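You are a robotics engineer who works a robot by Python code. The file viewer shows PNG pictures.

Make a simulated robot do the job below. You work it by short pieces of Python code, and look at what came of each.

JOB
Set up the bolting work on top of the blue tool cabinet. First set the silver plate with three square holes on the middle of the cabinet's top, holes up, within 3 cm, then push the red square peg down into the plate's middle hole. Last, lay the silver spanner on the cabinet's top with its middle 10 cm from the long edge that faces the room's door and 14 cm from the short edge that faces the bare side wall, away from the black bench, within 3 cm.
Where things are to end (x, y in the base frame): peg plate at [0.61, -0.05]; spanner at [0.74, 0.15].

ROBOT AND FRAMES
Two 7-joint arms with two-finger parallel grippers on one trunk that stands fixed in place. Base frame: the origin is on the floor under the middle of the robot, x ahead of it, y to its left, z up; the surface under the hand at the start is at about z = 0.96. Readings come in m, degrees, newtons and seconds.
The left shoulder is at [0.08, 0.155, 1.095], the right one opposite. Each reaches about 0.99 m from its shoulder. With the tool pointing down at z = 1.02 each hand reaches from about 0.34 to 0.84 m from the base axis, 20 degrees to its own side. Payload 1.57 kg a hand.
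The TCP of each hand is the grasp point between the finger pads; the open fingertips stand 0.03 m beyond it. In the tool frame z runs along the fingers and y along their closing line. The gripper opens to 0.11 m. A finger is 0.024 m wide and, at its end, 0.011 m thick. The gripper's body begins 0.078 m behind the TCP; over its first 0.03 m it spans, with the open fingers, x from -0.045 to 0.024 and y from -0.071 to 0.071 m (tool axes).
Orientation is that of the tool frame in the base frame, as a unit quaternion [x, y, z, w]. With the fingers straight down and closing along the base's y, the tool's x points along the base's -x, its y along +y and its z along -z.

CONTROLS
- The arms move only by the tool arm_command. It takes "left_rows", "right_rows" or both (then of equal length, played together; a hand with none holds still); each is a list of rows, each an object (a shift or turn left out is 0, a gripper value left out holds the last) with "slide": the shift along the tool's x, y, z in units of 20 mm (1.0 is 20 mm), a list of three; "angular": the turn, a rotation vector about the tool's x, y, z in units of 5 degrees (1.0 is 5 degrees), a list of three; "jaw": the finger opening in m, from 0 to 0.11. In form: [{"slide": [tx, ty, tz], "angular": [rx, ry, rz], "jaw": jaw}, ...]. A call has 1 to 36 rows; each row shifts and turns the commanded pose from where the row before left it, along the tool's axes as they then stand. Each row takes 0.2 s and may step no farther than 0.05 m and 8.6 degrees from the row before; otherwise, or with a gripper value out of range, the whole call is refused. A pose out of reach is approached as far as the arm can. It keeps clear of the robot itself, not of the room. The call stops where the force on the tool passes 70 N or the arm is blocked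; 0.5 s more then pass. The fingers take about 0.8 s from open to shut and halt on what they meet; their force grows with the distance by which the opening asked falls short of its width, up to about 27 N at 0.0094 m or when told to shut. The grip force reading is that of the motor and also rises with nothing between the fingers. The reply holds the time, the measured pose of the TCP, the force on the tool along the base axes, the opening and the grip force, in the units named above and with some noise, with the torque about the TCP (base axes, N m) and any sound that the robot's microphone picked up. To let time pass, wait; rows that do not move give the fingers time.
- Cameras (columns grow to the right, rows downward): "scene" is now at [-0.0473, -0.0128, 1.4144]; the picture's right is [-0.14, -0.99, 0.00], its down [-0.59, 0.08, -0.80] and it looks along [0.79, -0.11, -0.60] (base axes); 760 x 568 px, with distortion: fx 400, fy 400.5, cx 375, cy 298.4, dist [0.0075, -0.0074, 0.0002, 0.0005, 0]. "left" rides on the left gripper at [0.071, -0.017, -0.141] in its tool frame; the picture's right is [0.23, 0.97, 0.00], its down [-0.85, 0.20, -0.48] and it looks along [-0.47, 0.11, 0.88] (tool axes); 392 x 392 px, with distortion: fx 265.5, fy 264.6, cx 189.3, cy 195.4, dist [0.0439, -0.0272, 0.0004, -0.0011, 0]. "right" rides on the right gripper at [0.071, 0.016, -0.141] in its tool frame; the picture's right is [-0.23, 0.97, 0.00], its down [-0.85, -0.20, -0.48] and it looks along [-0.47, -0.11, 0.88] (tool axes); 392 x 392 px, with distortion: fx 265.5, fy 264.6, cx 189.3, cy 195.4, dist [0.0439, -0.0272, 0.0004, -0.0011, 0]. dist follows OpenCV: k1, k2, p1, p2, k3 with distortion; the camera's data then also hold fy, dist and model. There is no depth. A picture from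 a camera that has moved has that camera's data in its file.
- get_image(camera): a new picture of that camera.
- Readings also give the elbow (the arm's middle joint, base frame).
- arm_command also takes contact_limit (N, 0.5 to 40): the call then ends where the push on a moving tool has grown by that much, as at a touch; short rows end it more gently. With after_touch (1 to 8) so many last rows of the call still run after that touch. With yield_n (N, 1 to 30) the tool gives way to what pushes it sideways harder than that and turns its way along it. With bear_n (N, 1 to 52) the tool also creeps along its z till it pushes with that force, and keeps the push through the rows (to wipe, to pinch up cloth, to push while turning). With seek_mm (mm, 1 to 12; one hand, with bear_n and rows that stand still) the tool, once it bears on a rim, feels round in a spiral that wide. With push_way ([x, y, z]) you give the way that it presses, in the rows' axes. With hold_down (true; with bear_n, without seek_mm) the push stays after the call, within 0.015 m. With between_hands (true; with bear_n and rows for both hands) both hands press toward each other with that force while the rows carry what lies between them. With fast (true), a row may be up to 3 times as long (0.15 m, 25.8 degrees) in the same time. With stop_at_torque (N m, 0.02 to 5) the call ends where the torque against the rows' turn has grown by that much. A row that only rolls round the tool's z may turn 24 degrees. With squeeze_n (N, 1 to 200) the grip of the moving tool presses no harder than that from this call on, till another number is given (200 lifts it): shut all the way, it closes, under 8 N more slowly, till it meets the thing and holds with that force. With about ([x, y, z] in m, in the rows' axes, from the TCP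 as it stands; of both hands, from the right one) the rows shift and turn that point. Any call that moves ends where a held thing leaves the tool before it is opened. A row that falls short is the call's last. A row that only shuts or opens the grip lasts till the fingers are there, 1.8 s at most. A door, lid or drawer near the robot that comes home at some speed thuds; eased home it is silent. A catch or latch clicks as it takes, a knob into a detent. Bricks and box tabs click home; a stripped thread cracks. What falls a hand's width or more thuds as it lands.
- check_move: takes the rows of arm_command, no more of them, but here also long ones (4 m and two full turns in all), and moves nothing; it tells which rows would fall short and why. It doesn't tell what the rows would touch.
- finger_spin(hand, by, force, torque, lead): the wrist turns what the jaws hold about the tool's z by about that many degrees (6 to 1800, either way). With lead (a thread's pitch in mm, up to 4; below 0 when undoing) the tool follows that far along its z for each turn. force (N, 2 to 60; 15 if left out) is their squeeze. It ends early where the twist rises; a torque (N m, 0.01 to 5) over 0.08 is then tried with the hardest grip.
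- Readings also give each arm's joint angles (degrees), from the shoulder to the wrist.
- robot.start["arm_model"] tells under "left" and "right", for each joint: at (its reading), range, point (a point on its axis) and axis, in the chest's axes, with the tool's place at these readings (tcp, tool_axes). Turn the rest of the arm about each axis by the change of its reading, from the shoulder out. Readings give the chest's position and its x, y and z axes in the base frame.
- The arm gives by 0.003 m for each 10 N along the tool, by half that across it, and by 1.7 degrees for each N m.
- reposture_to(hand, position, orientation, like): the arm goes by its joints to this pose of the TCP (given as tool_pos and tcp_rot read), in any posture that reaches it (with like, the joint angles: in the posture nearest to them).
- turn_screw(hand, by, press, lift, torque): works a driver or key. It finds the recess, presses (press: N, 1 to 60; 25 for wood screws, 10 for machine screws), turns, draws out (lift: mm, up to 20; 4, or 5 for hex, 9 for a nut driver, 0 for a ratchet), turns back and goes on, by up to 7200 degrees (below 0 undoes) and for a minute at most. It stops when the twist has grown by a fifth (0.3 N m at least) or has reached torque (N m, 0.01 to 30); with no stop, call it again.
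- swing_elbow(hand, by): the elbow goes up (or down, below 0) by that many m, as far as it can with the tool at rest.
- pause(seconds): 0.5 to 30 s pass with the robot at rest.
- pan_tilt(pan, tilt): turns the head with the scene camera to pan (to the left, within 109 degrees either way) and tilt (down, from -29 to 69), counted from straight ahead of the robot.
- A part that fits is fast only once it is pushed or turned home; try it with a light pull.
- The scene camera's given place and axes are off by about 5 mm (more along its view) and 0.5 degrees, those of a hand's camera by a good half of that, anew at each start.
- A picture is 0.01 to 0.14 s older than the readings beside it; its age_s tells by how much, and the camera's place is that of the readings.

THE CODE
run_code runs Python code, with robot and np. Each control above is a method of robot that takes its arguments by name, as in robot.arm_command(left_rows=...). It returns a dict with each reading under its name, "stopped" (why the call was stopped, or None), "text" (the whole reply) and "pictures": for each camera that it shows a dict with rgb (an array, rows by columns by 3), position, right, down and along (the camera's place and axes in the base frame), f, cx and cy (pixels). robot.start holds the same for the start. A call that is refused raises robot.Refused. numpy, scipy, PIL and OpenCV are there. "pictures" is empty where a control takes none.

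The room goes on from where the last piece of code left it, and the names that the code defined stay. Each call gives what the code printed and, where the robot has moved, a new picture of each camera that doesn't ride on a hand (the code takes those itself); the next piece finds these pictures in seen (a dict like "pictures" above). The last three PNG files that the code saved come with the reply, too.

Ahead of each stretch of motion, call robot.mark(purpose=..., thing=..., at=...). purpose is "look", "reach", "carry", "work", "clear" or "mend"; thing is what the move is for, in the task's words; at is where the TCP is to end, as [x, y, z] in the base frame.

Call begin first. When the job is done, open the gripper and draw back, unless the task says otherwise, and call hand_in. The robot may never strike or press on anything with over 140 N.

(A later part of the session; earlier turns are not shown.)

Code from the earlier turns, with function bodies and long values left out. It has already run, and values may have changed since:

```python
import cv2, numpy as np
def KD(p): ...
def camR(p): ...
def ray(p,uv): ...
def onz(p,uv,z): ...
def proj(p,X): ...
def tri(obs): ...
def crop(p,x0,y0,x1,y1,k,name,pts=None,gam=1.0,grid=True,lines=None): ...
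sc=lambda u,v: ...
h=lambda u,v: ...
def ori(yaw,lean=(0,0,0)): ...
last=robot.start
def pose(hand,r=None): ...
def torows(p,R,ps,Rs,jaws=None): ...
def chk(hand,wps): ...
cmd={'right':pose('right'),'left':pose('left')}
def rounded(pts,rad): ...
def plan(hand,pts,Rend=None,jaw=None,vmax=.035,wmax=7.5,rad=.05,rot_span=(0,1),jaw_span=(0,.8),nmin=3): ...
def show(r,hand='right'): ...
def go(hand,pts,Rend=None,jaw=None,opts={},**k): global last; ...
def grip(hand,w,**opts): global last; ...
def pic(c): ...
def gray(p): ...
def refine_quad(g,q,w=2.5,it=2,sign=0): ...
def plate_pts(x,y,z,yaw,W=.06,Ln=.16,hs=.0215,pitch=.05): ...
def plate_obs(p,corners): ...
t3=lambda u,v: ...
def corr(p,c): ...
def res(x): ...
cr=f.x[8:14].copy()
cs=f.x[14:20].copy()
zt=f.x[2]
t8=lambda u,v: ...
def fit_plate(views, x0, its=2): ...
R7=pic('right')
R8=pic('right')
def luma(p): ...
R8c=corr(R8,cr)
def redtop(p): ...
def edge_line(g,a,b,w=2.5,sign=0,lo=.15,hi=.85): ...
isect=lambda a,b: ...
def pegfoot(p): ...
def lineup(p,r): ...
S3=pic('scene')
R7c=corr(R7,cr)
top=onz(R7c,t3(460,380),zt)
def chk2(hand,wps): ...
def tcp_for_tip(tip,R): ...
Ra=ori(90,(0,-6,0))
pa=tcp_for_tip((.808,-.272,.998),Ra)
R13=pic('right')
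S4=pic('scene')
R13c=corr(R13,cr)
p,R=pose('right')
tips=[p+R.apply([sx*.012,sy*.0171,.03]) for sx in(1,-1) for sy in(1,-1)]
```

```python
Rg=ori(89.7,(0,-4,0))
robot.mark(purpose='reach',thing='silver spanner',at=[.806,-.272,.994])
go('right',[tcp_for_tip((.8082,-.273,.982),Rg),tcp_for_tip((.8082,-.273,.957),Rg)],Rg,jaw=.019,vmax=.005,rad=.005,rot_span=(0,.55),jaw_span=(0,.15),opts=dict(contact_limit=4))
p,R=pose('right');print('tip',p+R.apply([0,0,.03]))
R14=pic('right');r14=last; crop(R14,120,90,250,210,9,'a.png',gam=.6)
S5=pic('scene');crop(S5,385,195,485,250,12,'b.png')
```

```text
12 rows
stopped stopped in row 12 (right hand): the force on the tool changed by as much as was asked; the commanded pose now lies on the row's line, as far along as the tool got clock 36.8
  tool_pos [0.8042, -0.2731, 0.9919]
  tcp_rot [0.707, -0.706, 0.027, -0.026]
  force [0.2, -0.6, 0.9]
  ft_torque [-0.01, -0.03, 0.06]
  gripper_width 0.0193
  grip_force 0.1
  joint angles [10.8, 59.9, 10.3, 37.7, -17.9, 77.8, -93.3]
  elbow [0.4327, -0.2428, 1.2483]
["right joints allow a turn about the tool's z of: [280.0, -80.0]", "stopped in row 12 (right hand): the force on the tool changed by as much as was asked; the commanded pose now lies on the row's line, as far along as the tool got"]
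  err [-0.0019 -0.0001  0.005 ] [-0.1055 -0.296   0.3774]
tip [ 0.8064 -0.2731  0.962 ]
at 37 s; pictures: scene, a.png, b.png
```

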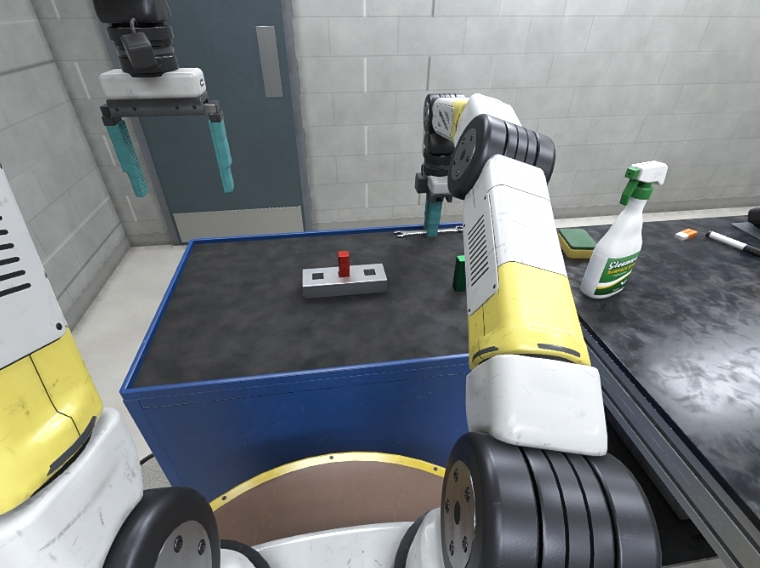

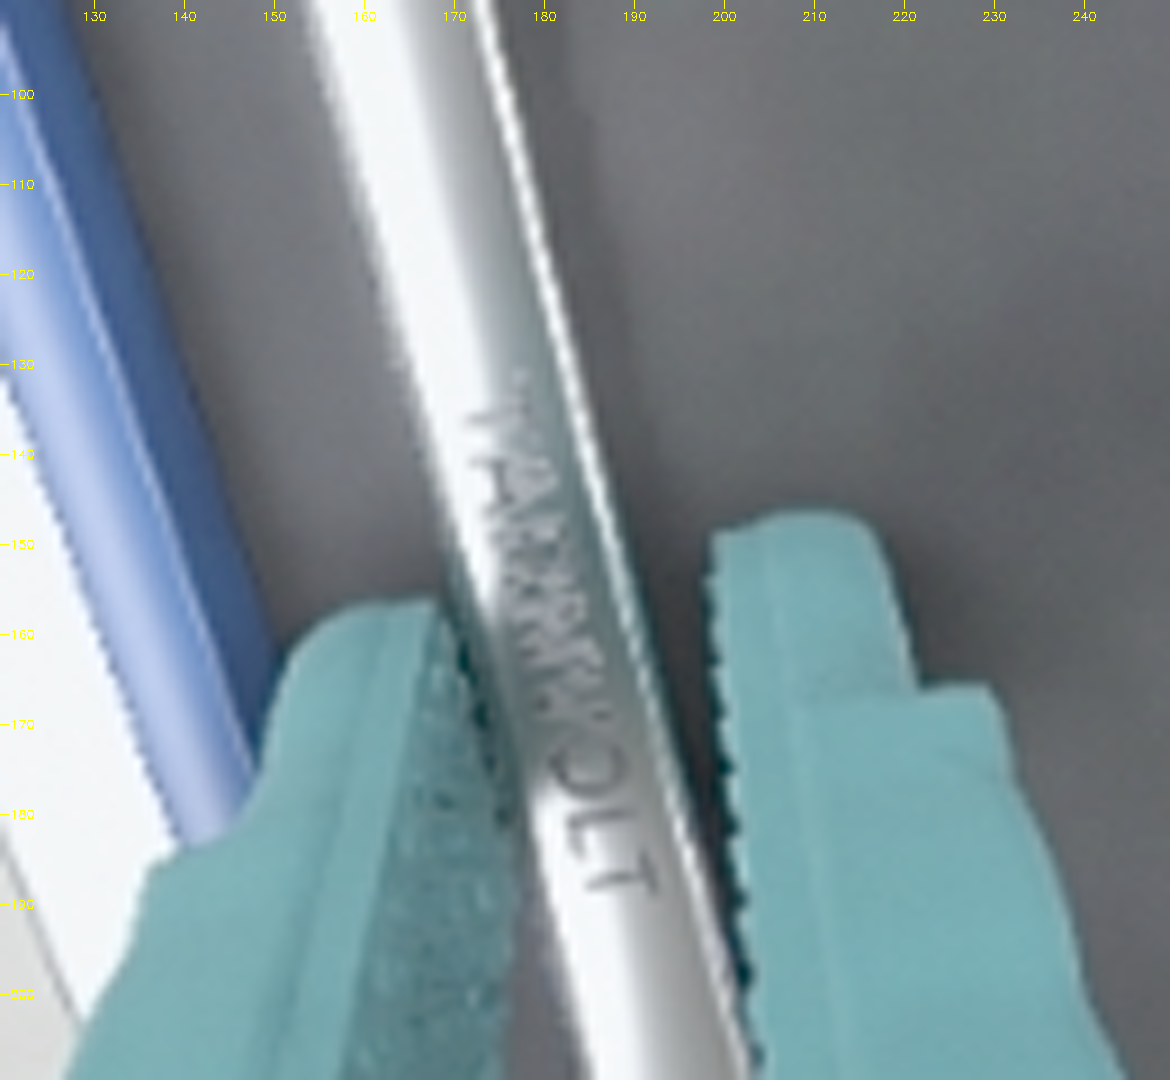

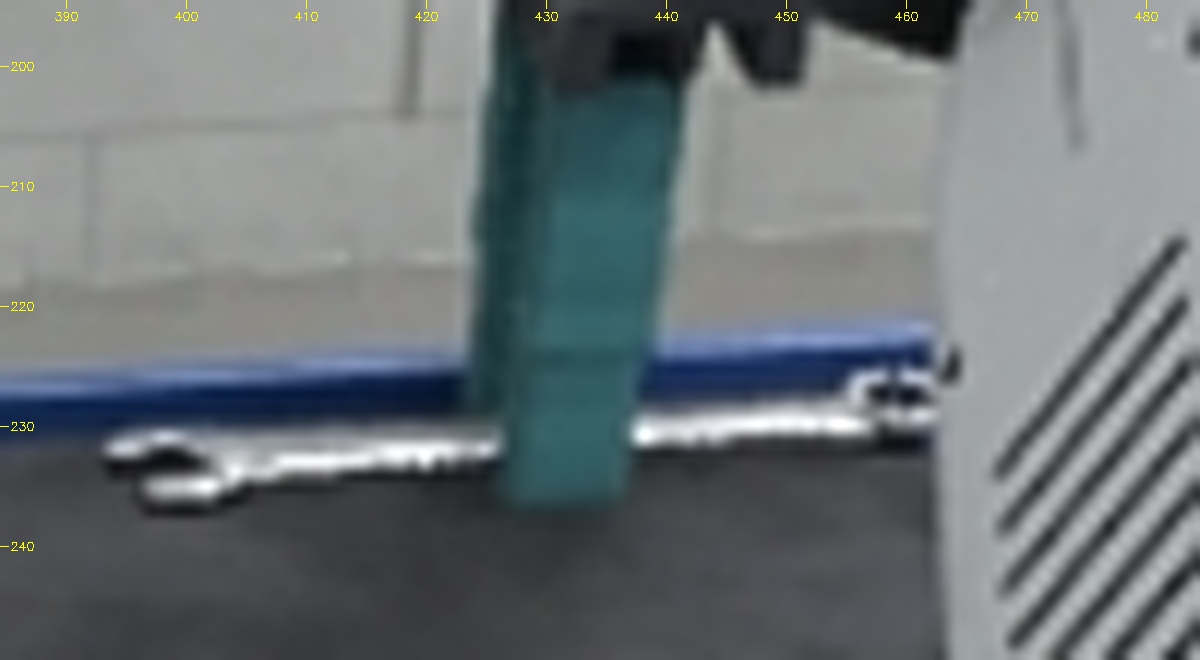

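```python
grip('right',0.0)
R15=pic('right');r15=last; crop(R15,0,0,392,392,3,'a.png',gam=.8)
cmd['right']=(pose('right')[0]+[.0015,0,-.001],Rg)
Rm=ori(89.7,(0,-4,0))
pe=tcp_for_tip((.741,.150,.972),Rg)
p0=cmd['right'][0]
rowsR,endR=plan('right',[p0+[-.004,0,.035],(.765,-.10,1.035),(pe[0],pe[1],1.03),pe],Rg,vmax=.034,rad=.04)
n=len(rowsR)
rowsL,endL=plan('left',[(.50,.33,1.24)],vmax=.028)
print(n,len(rowsL))
rowsL=rowsL+[{'slide':[0,0,0]}]*(n-len(rowsL))
print(robot.check_move(left_rows=rowsL,right_rows=rowsR)['text'])
print(robot.check_move(right_rows=rowsR)['text'])
```

```text
stopped None clock 37.5
  tool_pos [0.8055, -0.272, 0.9931]
  tcp_rot [-0.706, 0.707, -0.026, 0.026]
  force [-0.5, 0.4, 0.3]
  ft_torque [0.05, 0.03, -0.03]
  gripper_width 0.0126
  grip_force 27.2
  joint angles [10.7, 59.9, 10.2, 37.5, -17.9, 77.9, -93.3]
  elbow [0.4329, -0.2409, 1.2483]
["right joints allow a turn about the tool's z of: [280.0, -80.0]"]
20 9
every row is in reach
every row is in reach
at 38 s; pictures: scene, a.png
```

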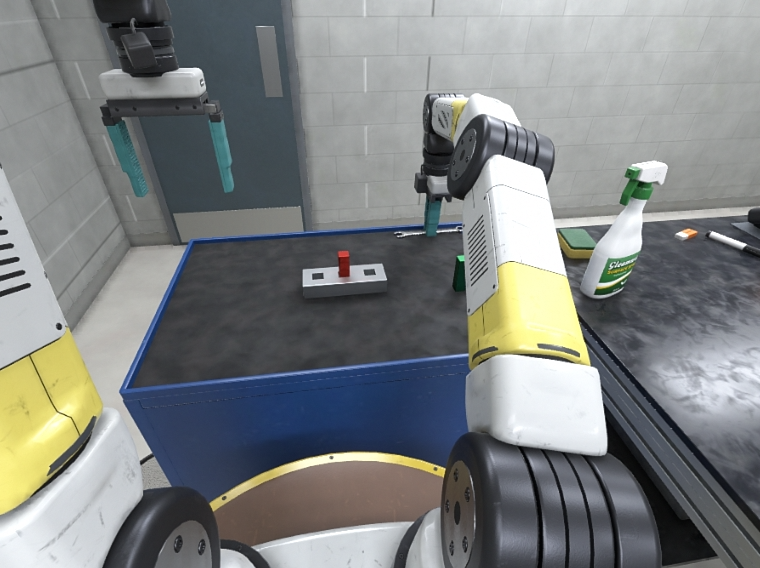

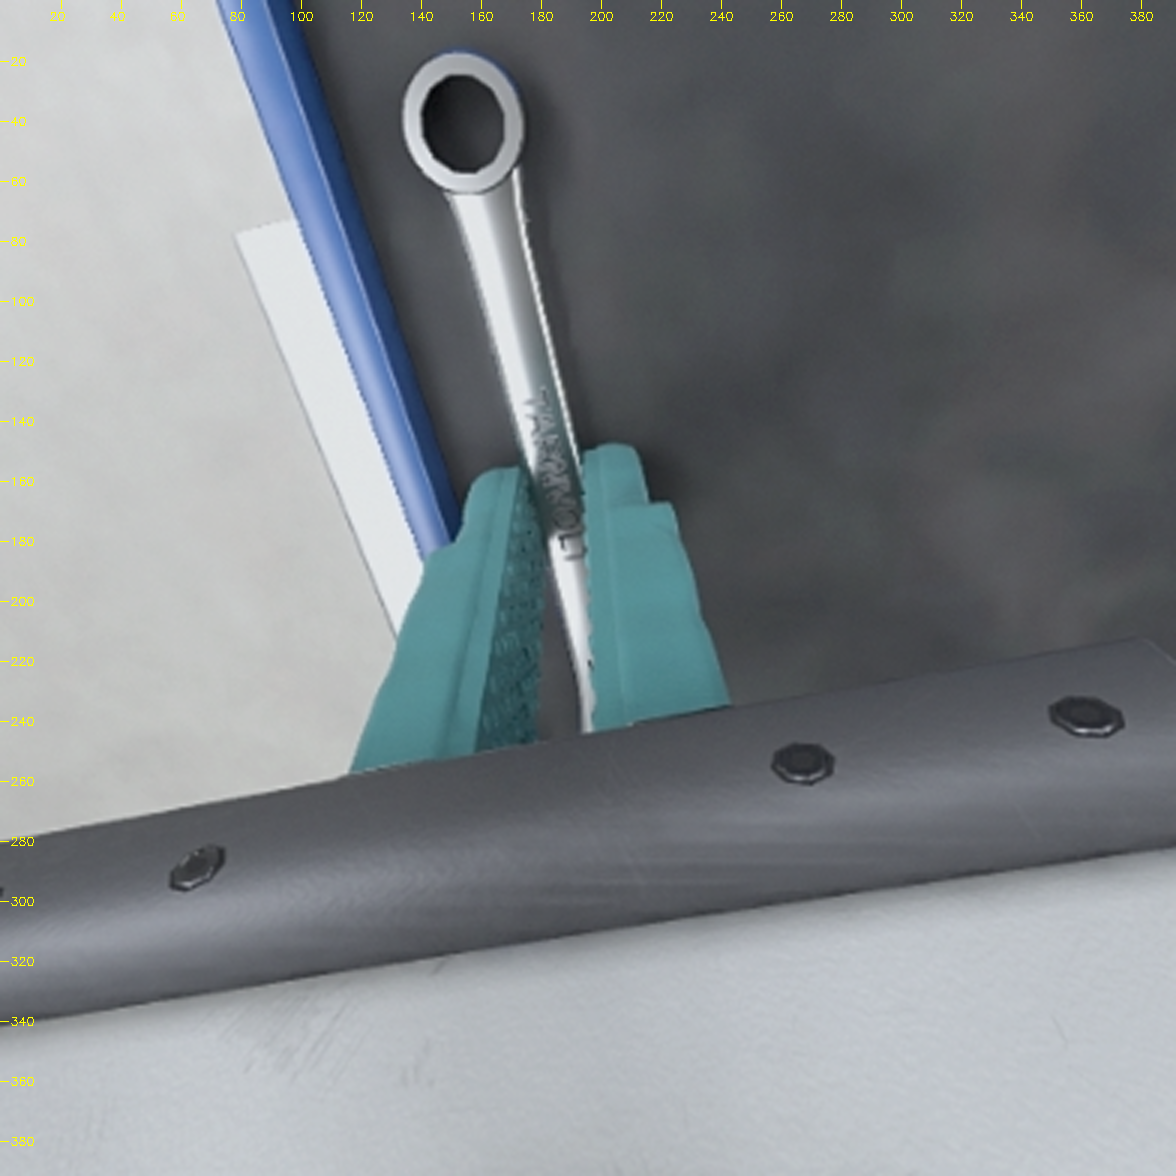

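```python
robot.mark(purpose='carry',thing='silver spanner',at=[.738,.15,.993])
last=robot.arm_command(left_rows=rowsL,right_rows=rowsR)
show(last);show(last,'left')
if last['stopped'] is None: cmd['right']=endR;cmd['left']=endL
R16=pic('right');r16=last; crop(R16,0,0,392,392,3,'a.png',gam=.8)
p,R=pose('right');print('tip',p+R.apply([0,0,.03]))
```

```text
stopped None clock 42.5
  tool_pos [0.7377, 0.1488, 1.003]
  tcp_rot [-0.706, 0.707, -0.027, 0.026]
  force [0.8, 0.7, -0.3]
  ft_torque [-0.01, 0.02, 0.01]
  gripper_width 0.0126
  grip_force 26.6
  joint angles [-23.7, 62.5, 9.6, 41.7, -19.2, 77.2, -57.6]
  elbow [0.411, -0.0258, 1.2665]
["left joints allow a turn about the tool's z of: [160.0, -190.0]", "right joints allow a turn about the tool's z of: [250.0, -120.0]"]
stopped None clock 42.5
  tool_pos [0.4988, 0.3317, 1.2402]
  tcp_rot [0.0, 1.0, 0.0, -0.001]
  force [-0.7, 0.0, -0.3]
  ft_torque [0.0, 0.01, -0.02]
  gripper_width 0.1103
  grip_force 0.1
  joint angles [5.5, 6.1, -10.5, 85.8, -7.7, 85.6, -15.5]
  elbow [0.1581, 0.2329, 1.476]
["left joints allow a turn about the tool's z of: [160.0, -190.0]", "right joints allow a turn about the tool's z of: [250.0, -120.0]"]
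tip [0.7399 0.1488 0.9731]
at 43 s; pictures: scene, a.png
```

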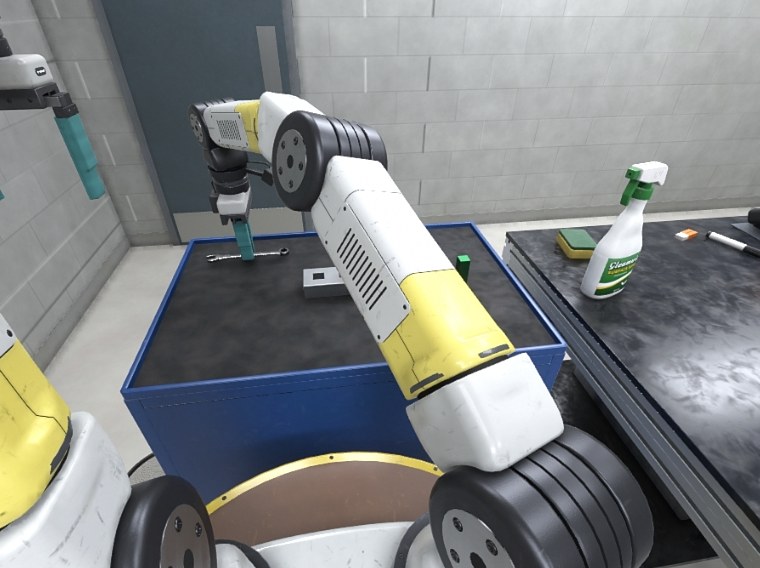

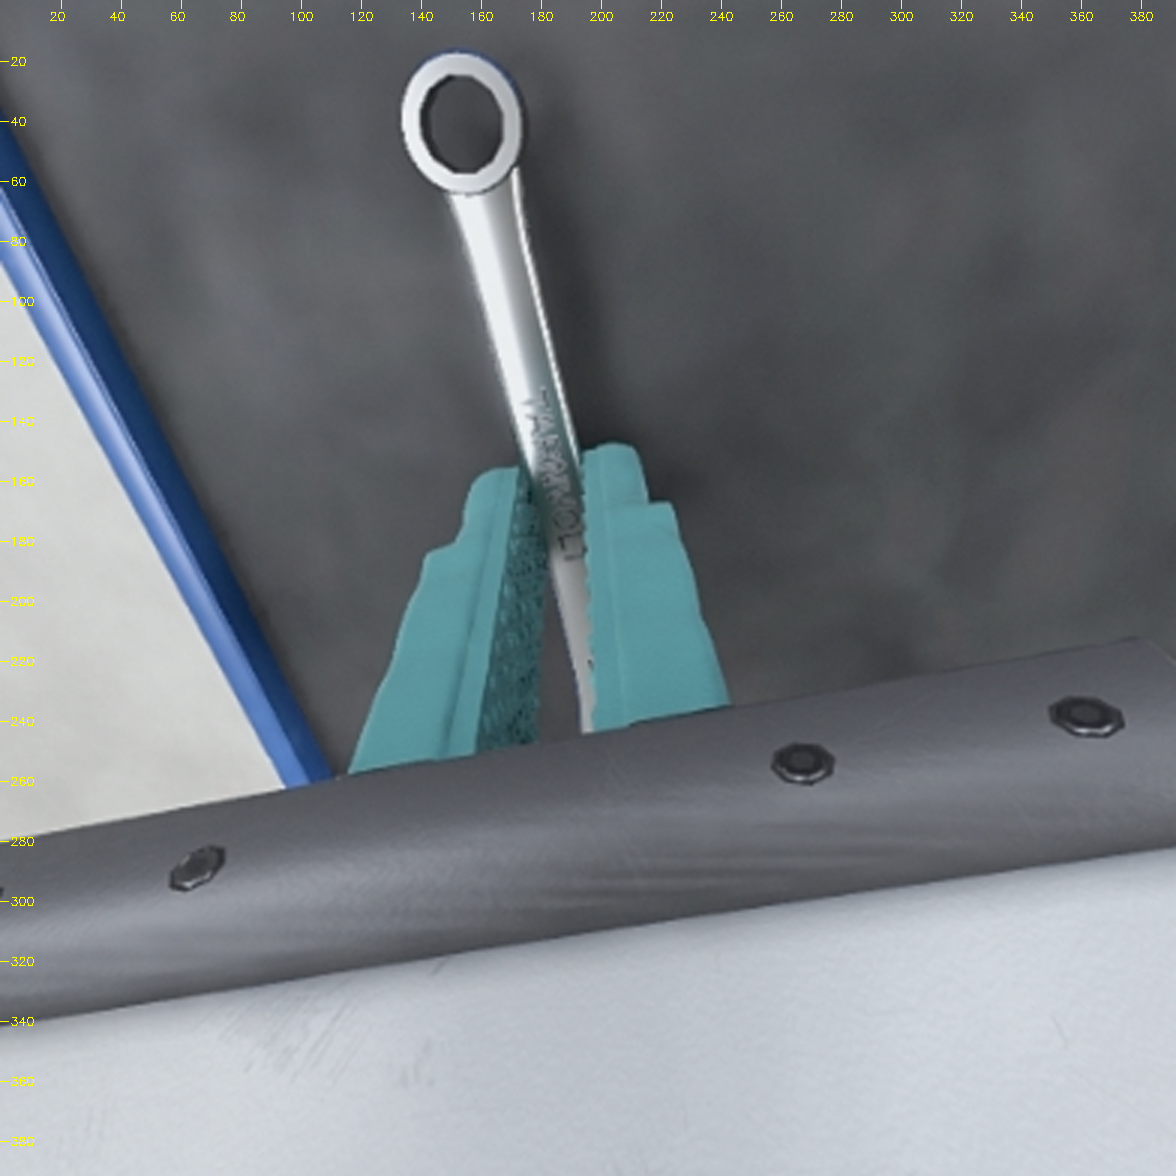

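```python
robot.mark(purpose='carry',thing='silver spanner',at=[.738,.15,.993])
go('right',[tcp_for_tip((.741,.1505,.958),Rg)],vmax=.0035,opts=dict(contact_limit=3))
p,R=pose('right');tip=p+R.apply([0,0,.03]);print('tip',tip)
if tip[2]<.9655:
    robot.mark(purpose='clear',thing='silver spanner',at=[.57,-.06,1.2])
    grip('right',.024)
    p0=cmd['right'][0]
    go('right',[p0+[-.005,0,.045],(.69,.10,1.12),(.57,-.06,1.2)],ori(90),jaw=.09,vmax=.036,rad=.05,jaw_span=(.25,.9),rot_span=(.35,1))
S6=pic('scene');crop(S6,170,200,500,330,4,'a.png',gam=.8)
R17=pic('right');crop(R17,0,0,392,392,3,'b.png',gam=.8)
```

```text
6 rows
stopped stopped in row 6 (right hand): the force on the tool changed by as much as was asked; the commanded pose now lies on the row's line, as far along as the tool got clock 44.2
  tool_pos [0.7374, 0.1489, 0.9923]
  tcp_rot [-0.706, 0.707, -0.027, 0.026]
  force [0.4, 0.2, 0.3]
  ft_torque [-0.04, 0.02, 0.0]
  gripper_width 0.0126
  grip_force 26.6
  joint angles [-23.6, 62.9, 9.6, 42.5, -19.3, 76.0, -57.4]
  elbow [0.412, -0.0262, 1.2626]
["right joints allow a turn about the tool's z of: [250.0, -120.0]", "stopped in row 6 (right hand): the force on the tool changed by as much as was asked; the commanded pose now lies on the row's line, as far along as the tool got"]
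  err [-0.0015 -0.0016  0.0044] [-0.0999 -0.296   0.2154]
tip [0.7396 0.1489 0.9624]
stopped None clock 45.0
  tool_pos [0.7375, 0.148, 0.9927]
  tcp_rot [-0.706, 0.707, -0.027, 0.025]
  force [0.5, 0.1, -0.4]
  ft_torque [0.02, -0.02, 0.0]
  gripper_width 0.0238
  grip_force 0.0
  joint angles [-23.6, 62.7, 9.6, 42.9, -19.3, 76.0, -57.4]
  elbow [0.4164, -0.0256, 1.2652]
["right joints allow a turn about the tool's z of: [250.0, -120.0]"]
14 rows
stopped None clock 48.8
  tool_pos [0.5708, -0.0598, 1.1975]
  tcp_rot [-0.706, 0.709, 0.002, 0.001]
  force [1.4, -0.2, 0.3]
  ft_torque [0.01, -0.01, -0.04]
  gripper_width 0.09
  grip_force 0.2
  joint angles [-8.6, 18.6, 11.0, 83.1, -12.0, 81.7, -68.4]
  elbow [0.2383, -0.1791, 1.4561]
["right joints allow a turn about the tool's z of: [250.0, -110.0]"]
  err [ 0.0008  0.0002 -0.0025] [ 0.2429  0.081  -0.2429]
at 49 s; pictures: scene, a.png, b.png
```

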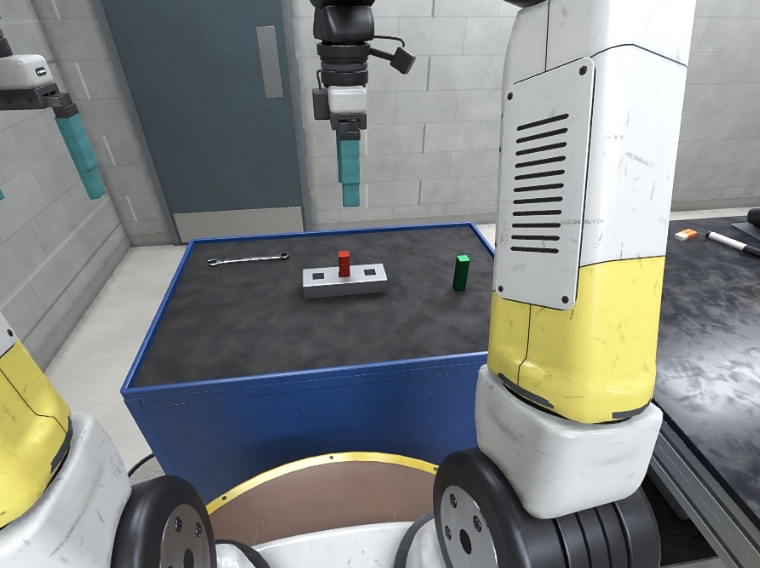

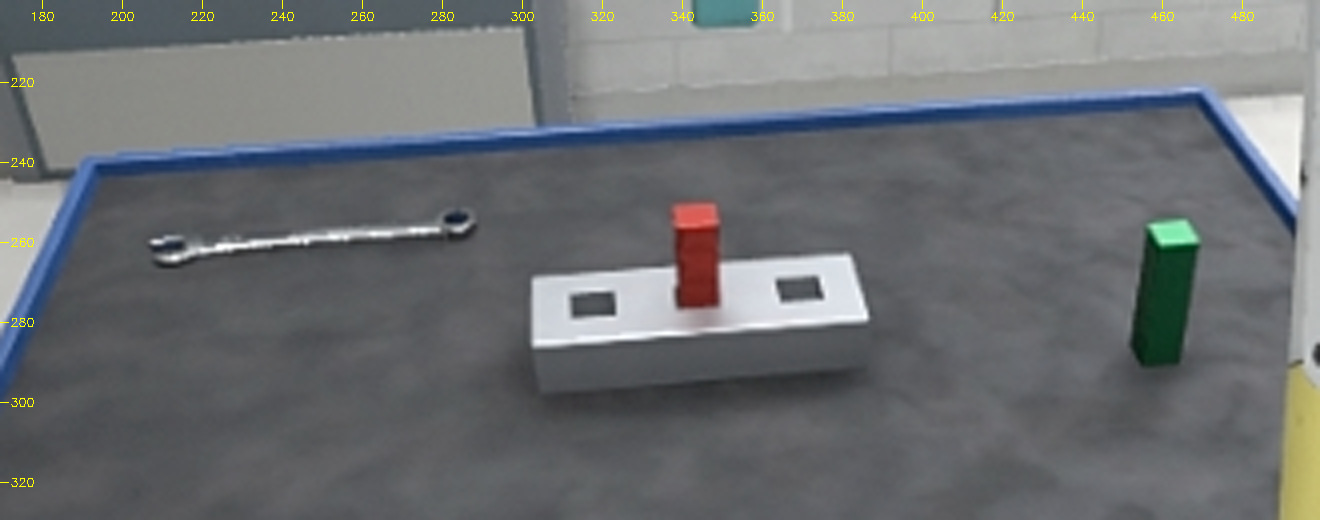

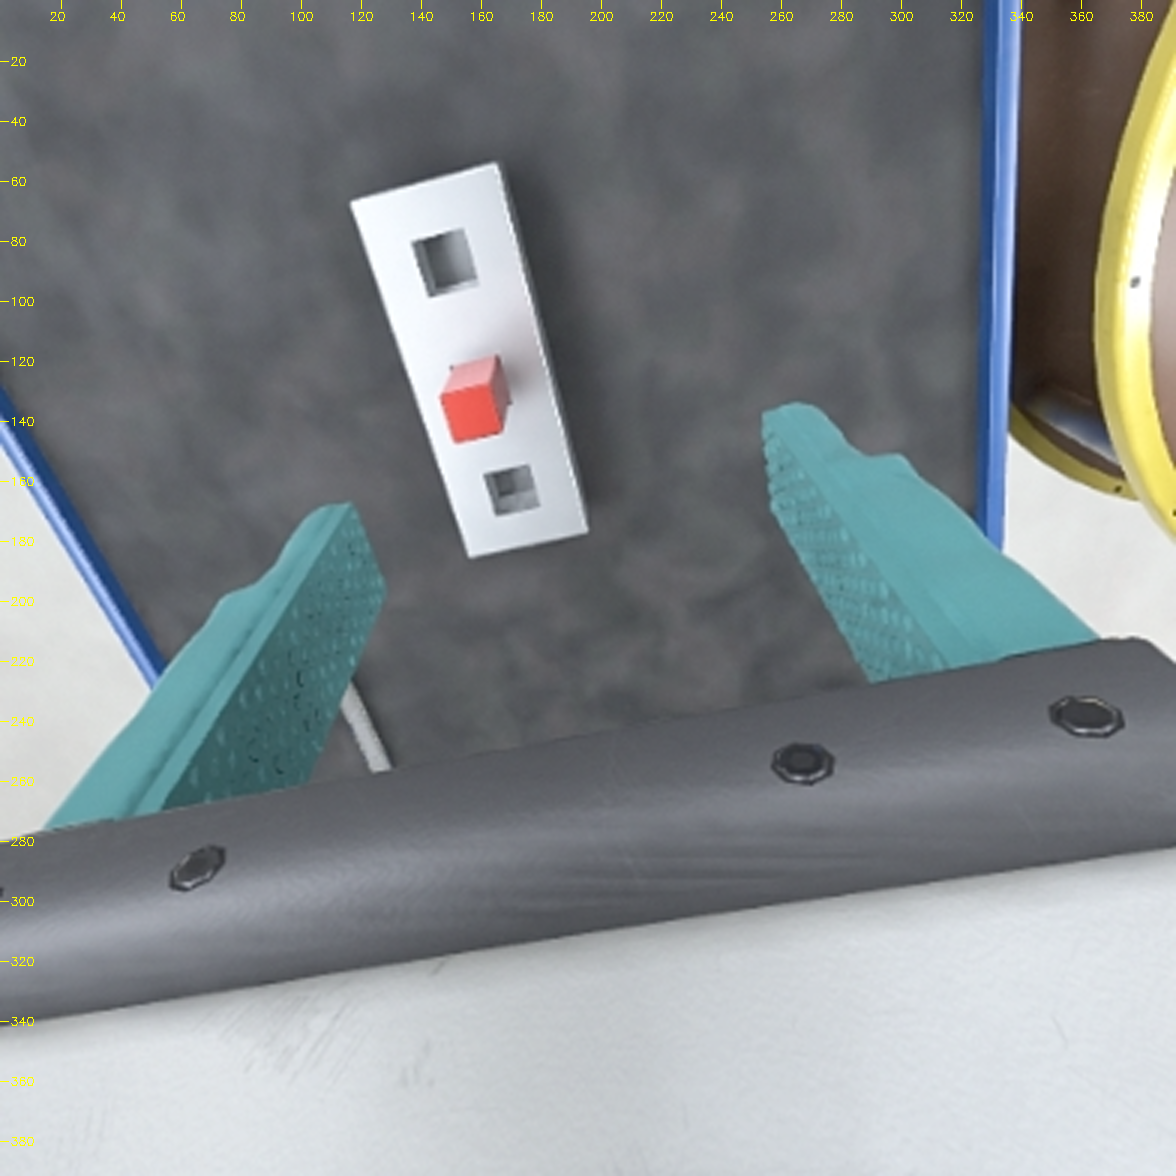

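```python
S6c=corr(S6,cs);R17c=corr(R17,cr)
t4=lambda u,v:(170+(u+.5)/4-.5,200+(v+.5)/4-.5)
a=onz(S6c,t4(150,251),.967);b=onz(S6c,t4(475,217),.973);m=(a+b)/2;print('spanner',a,b,m)
C=np.array([onz(S6c,uv,.974) for uv in [(121,391),t4(83,157),t4(1207,87)]]);print(C,'middle',(C[0]+C[2])/2)
print('from far edge',C[1:,0].mean()-m[0],'from left edge',C[:2,1].mean()-m[1])
print('plate',fit_plate([(R17c,[1,3])],[.6103,-.05,0]))
print('peg top',tri([(R17c,t3(472,412)),(S6c,t4(695,214))]))
```

```text
spanner [0.7404 0.2362 0.967 ] [0.742  0.0629 0.973 ] [0.7412 0.1496 0.97  ]
[[ 0.3827  0.287   0.974 ]
 [ 0.8426  0.2908  0.974 ]
 [ 0.8401 -0.3907  0.974 ]] middle [ 0.6114 -0.0518  0.974 ]
from far edge 0.10013458923450091 from left edge 0.1393355119832879
plate (array([ 0.6103, -0.0505,  0.1316]), np.float64(0.9112782248054988))
peg top (array([ 0.609 , -0.0514,  1.0413]), [0.0009, 0.0009])
at 49 s; pictures: none, as the robot has not moved
```

Request:
hand_in()

```text
Handed in.
```

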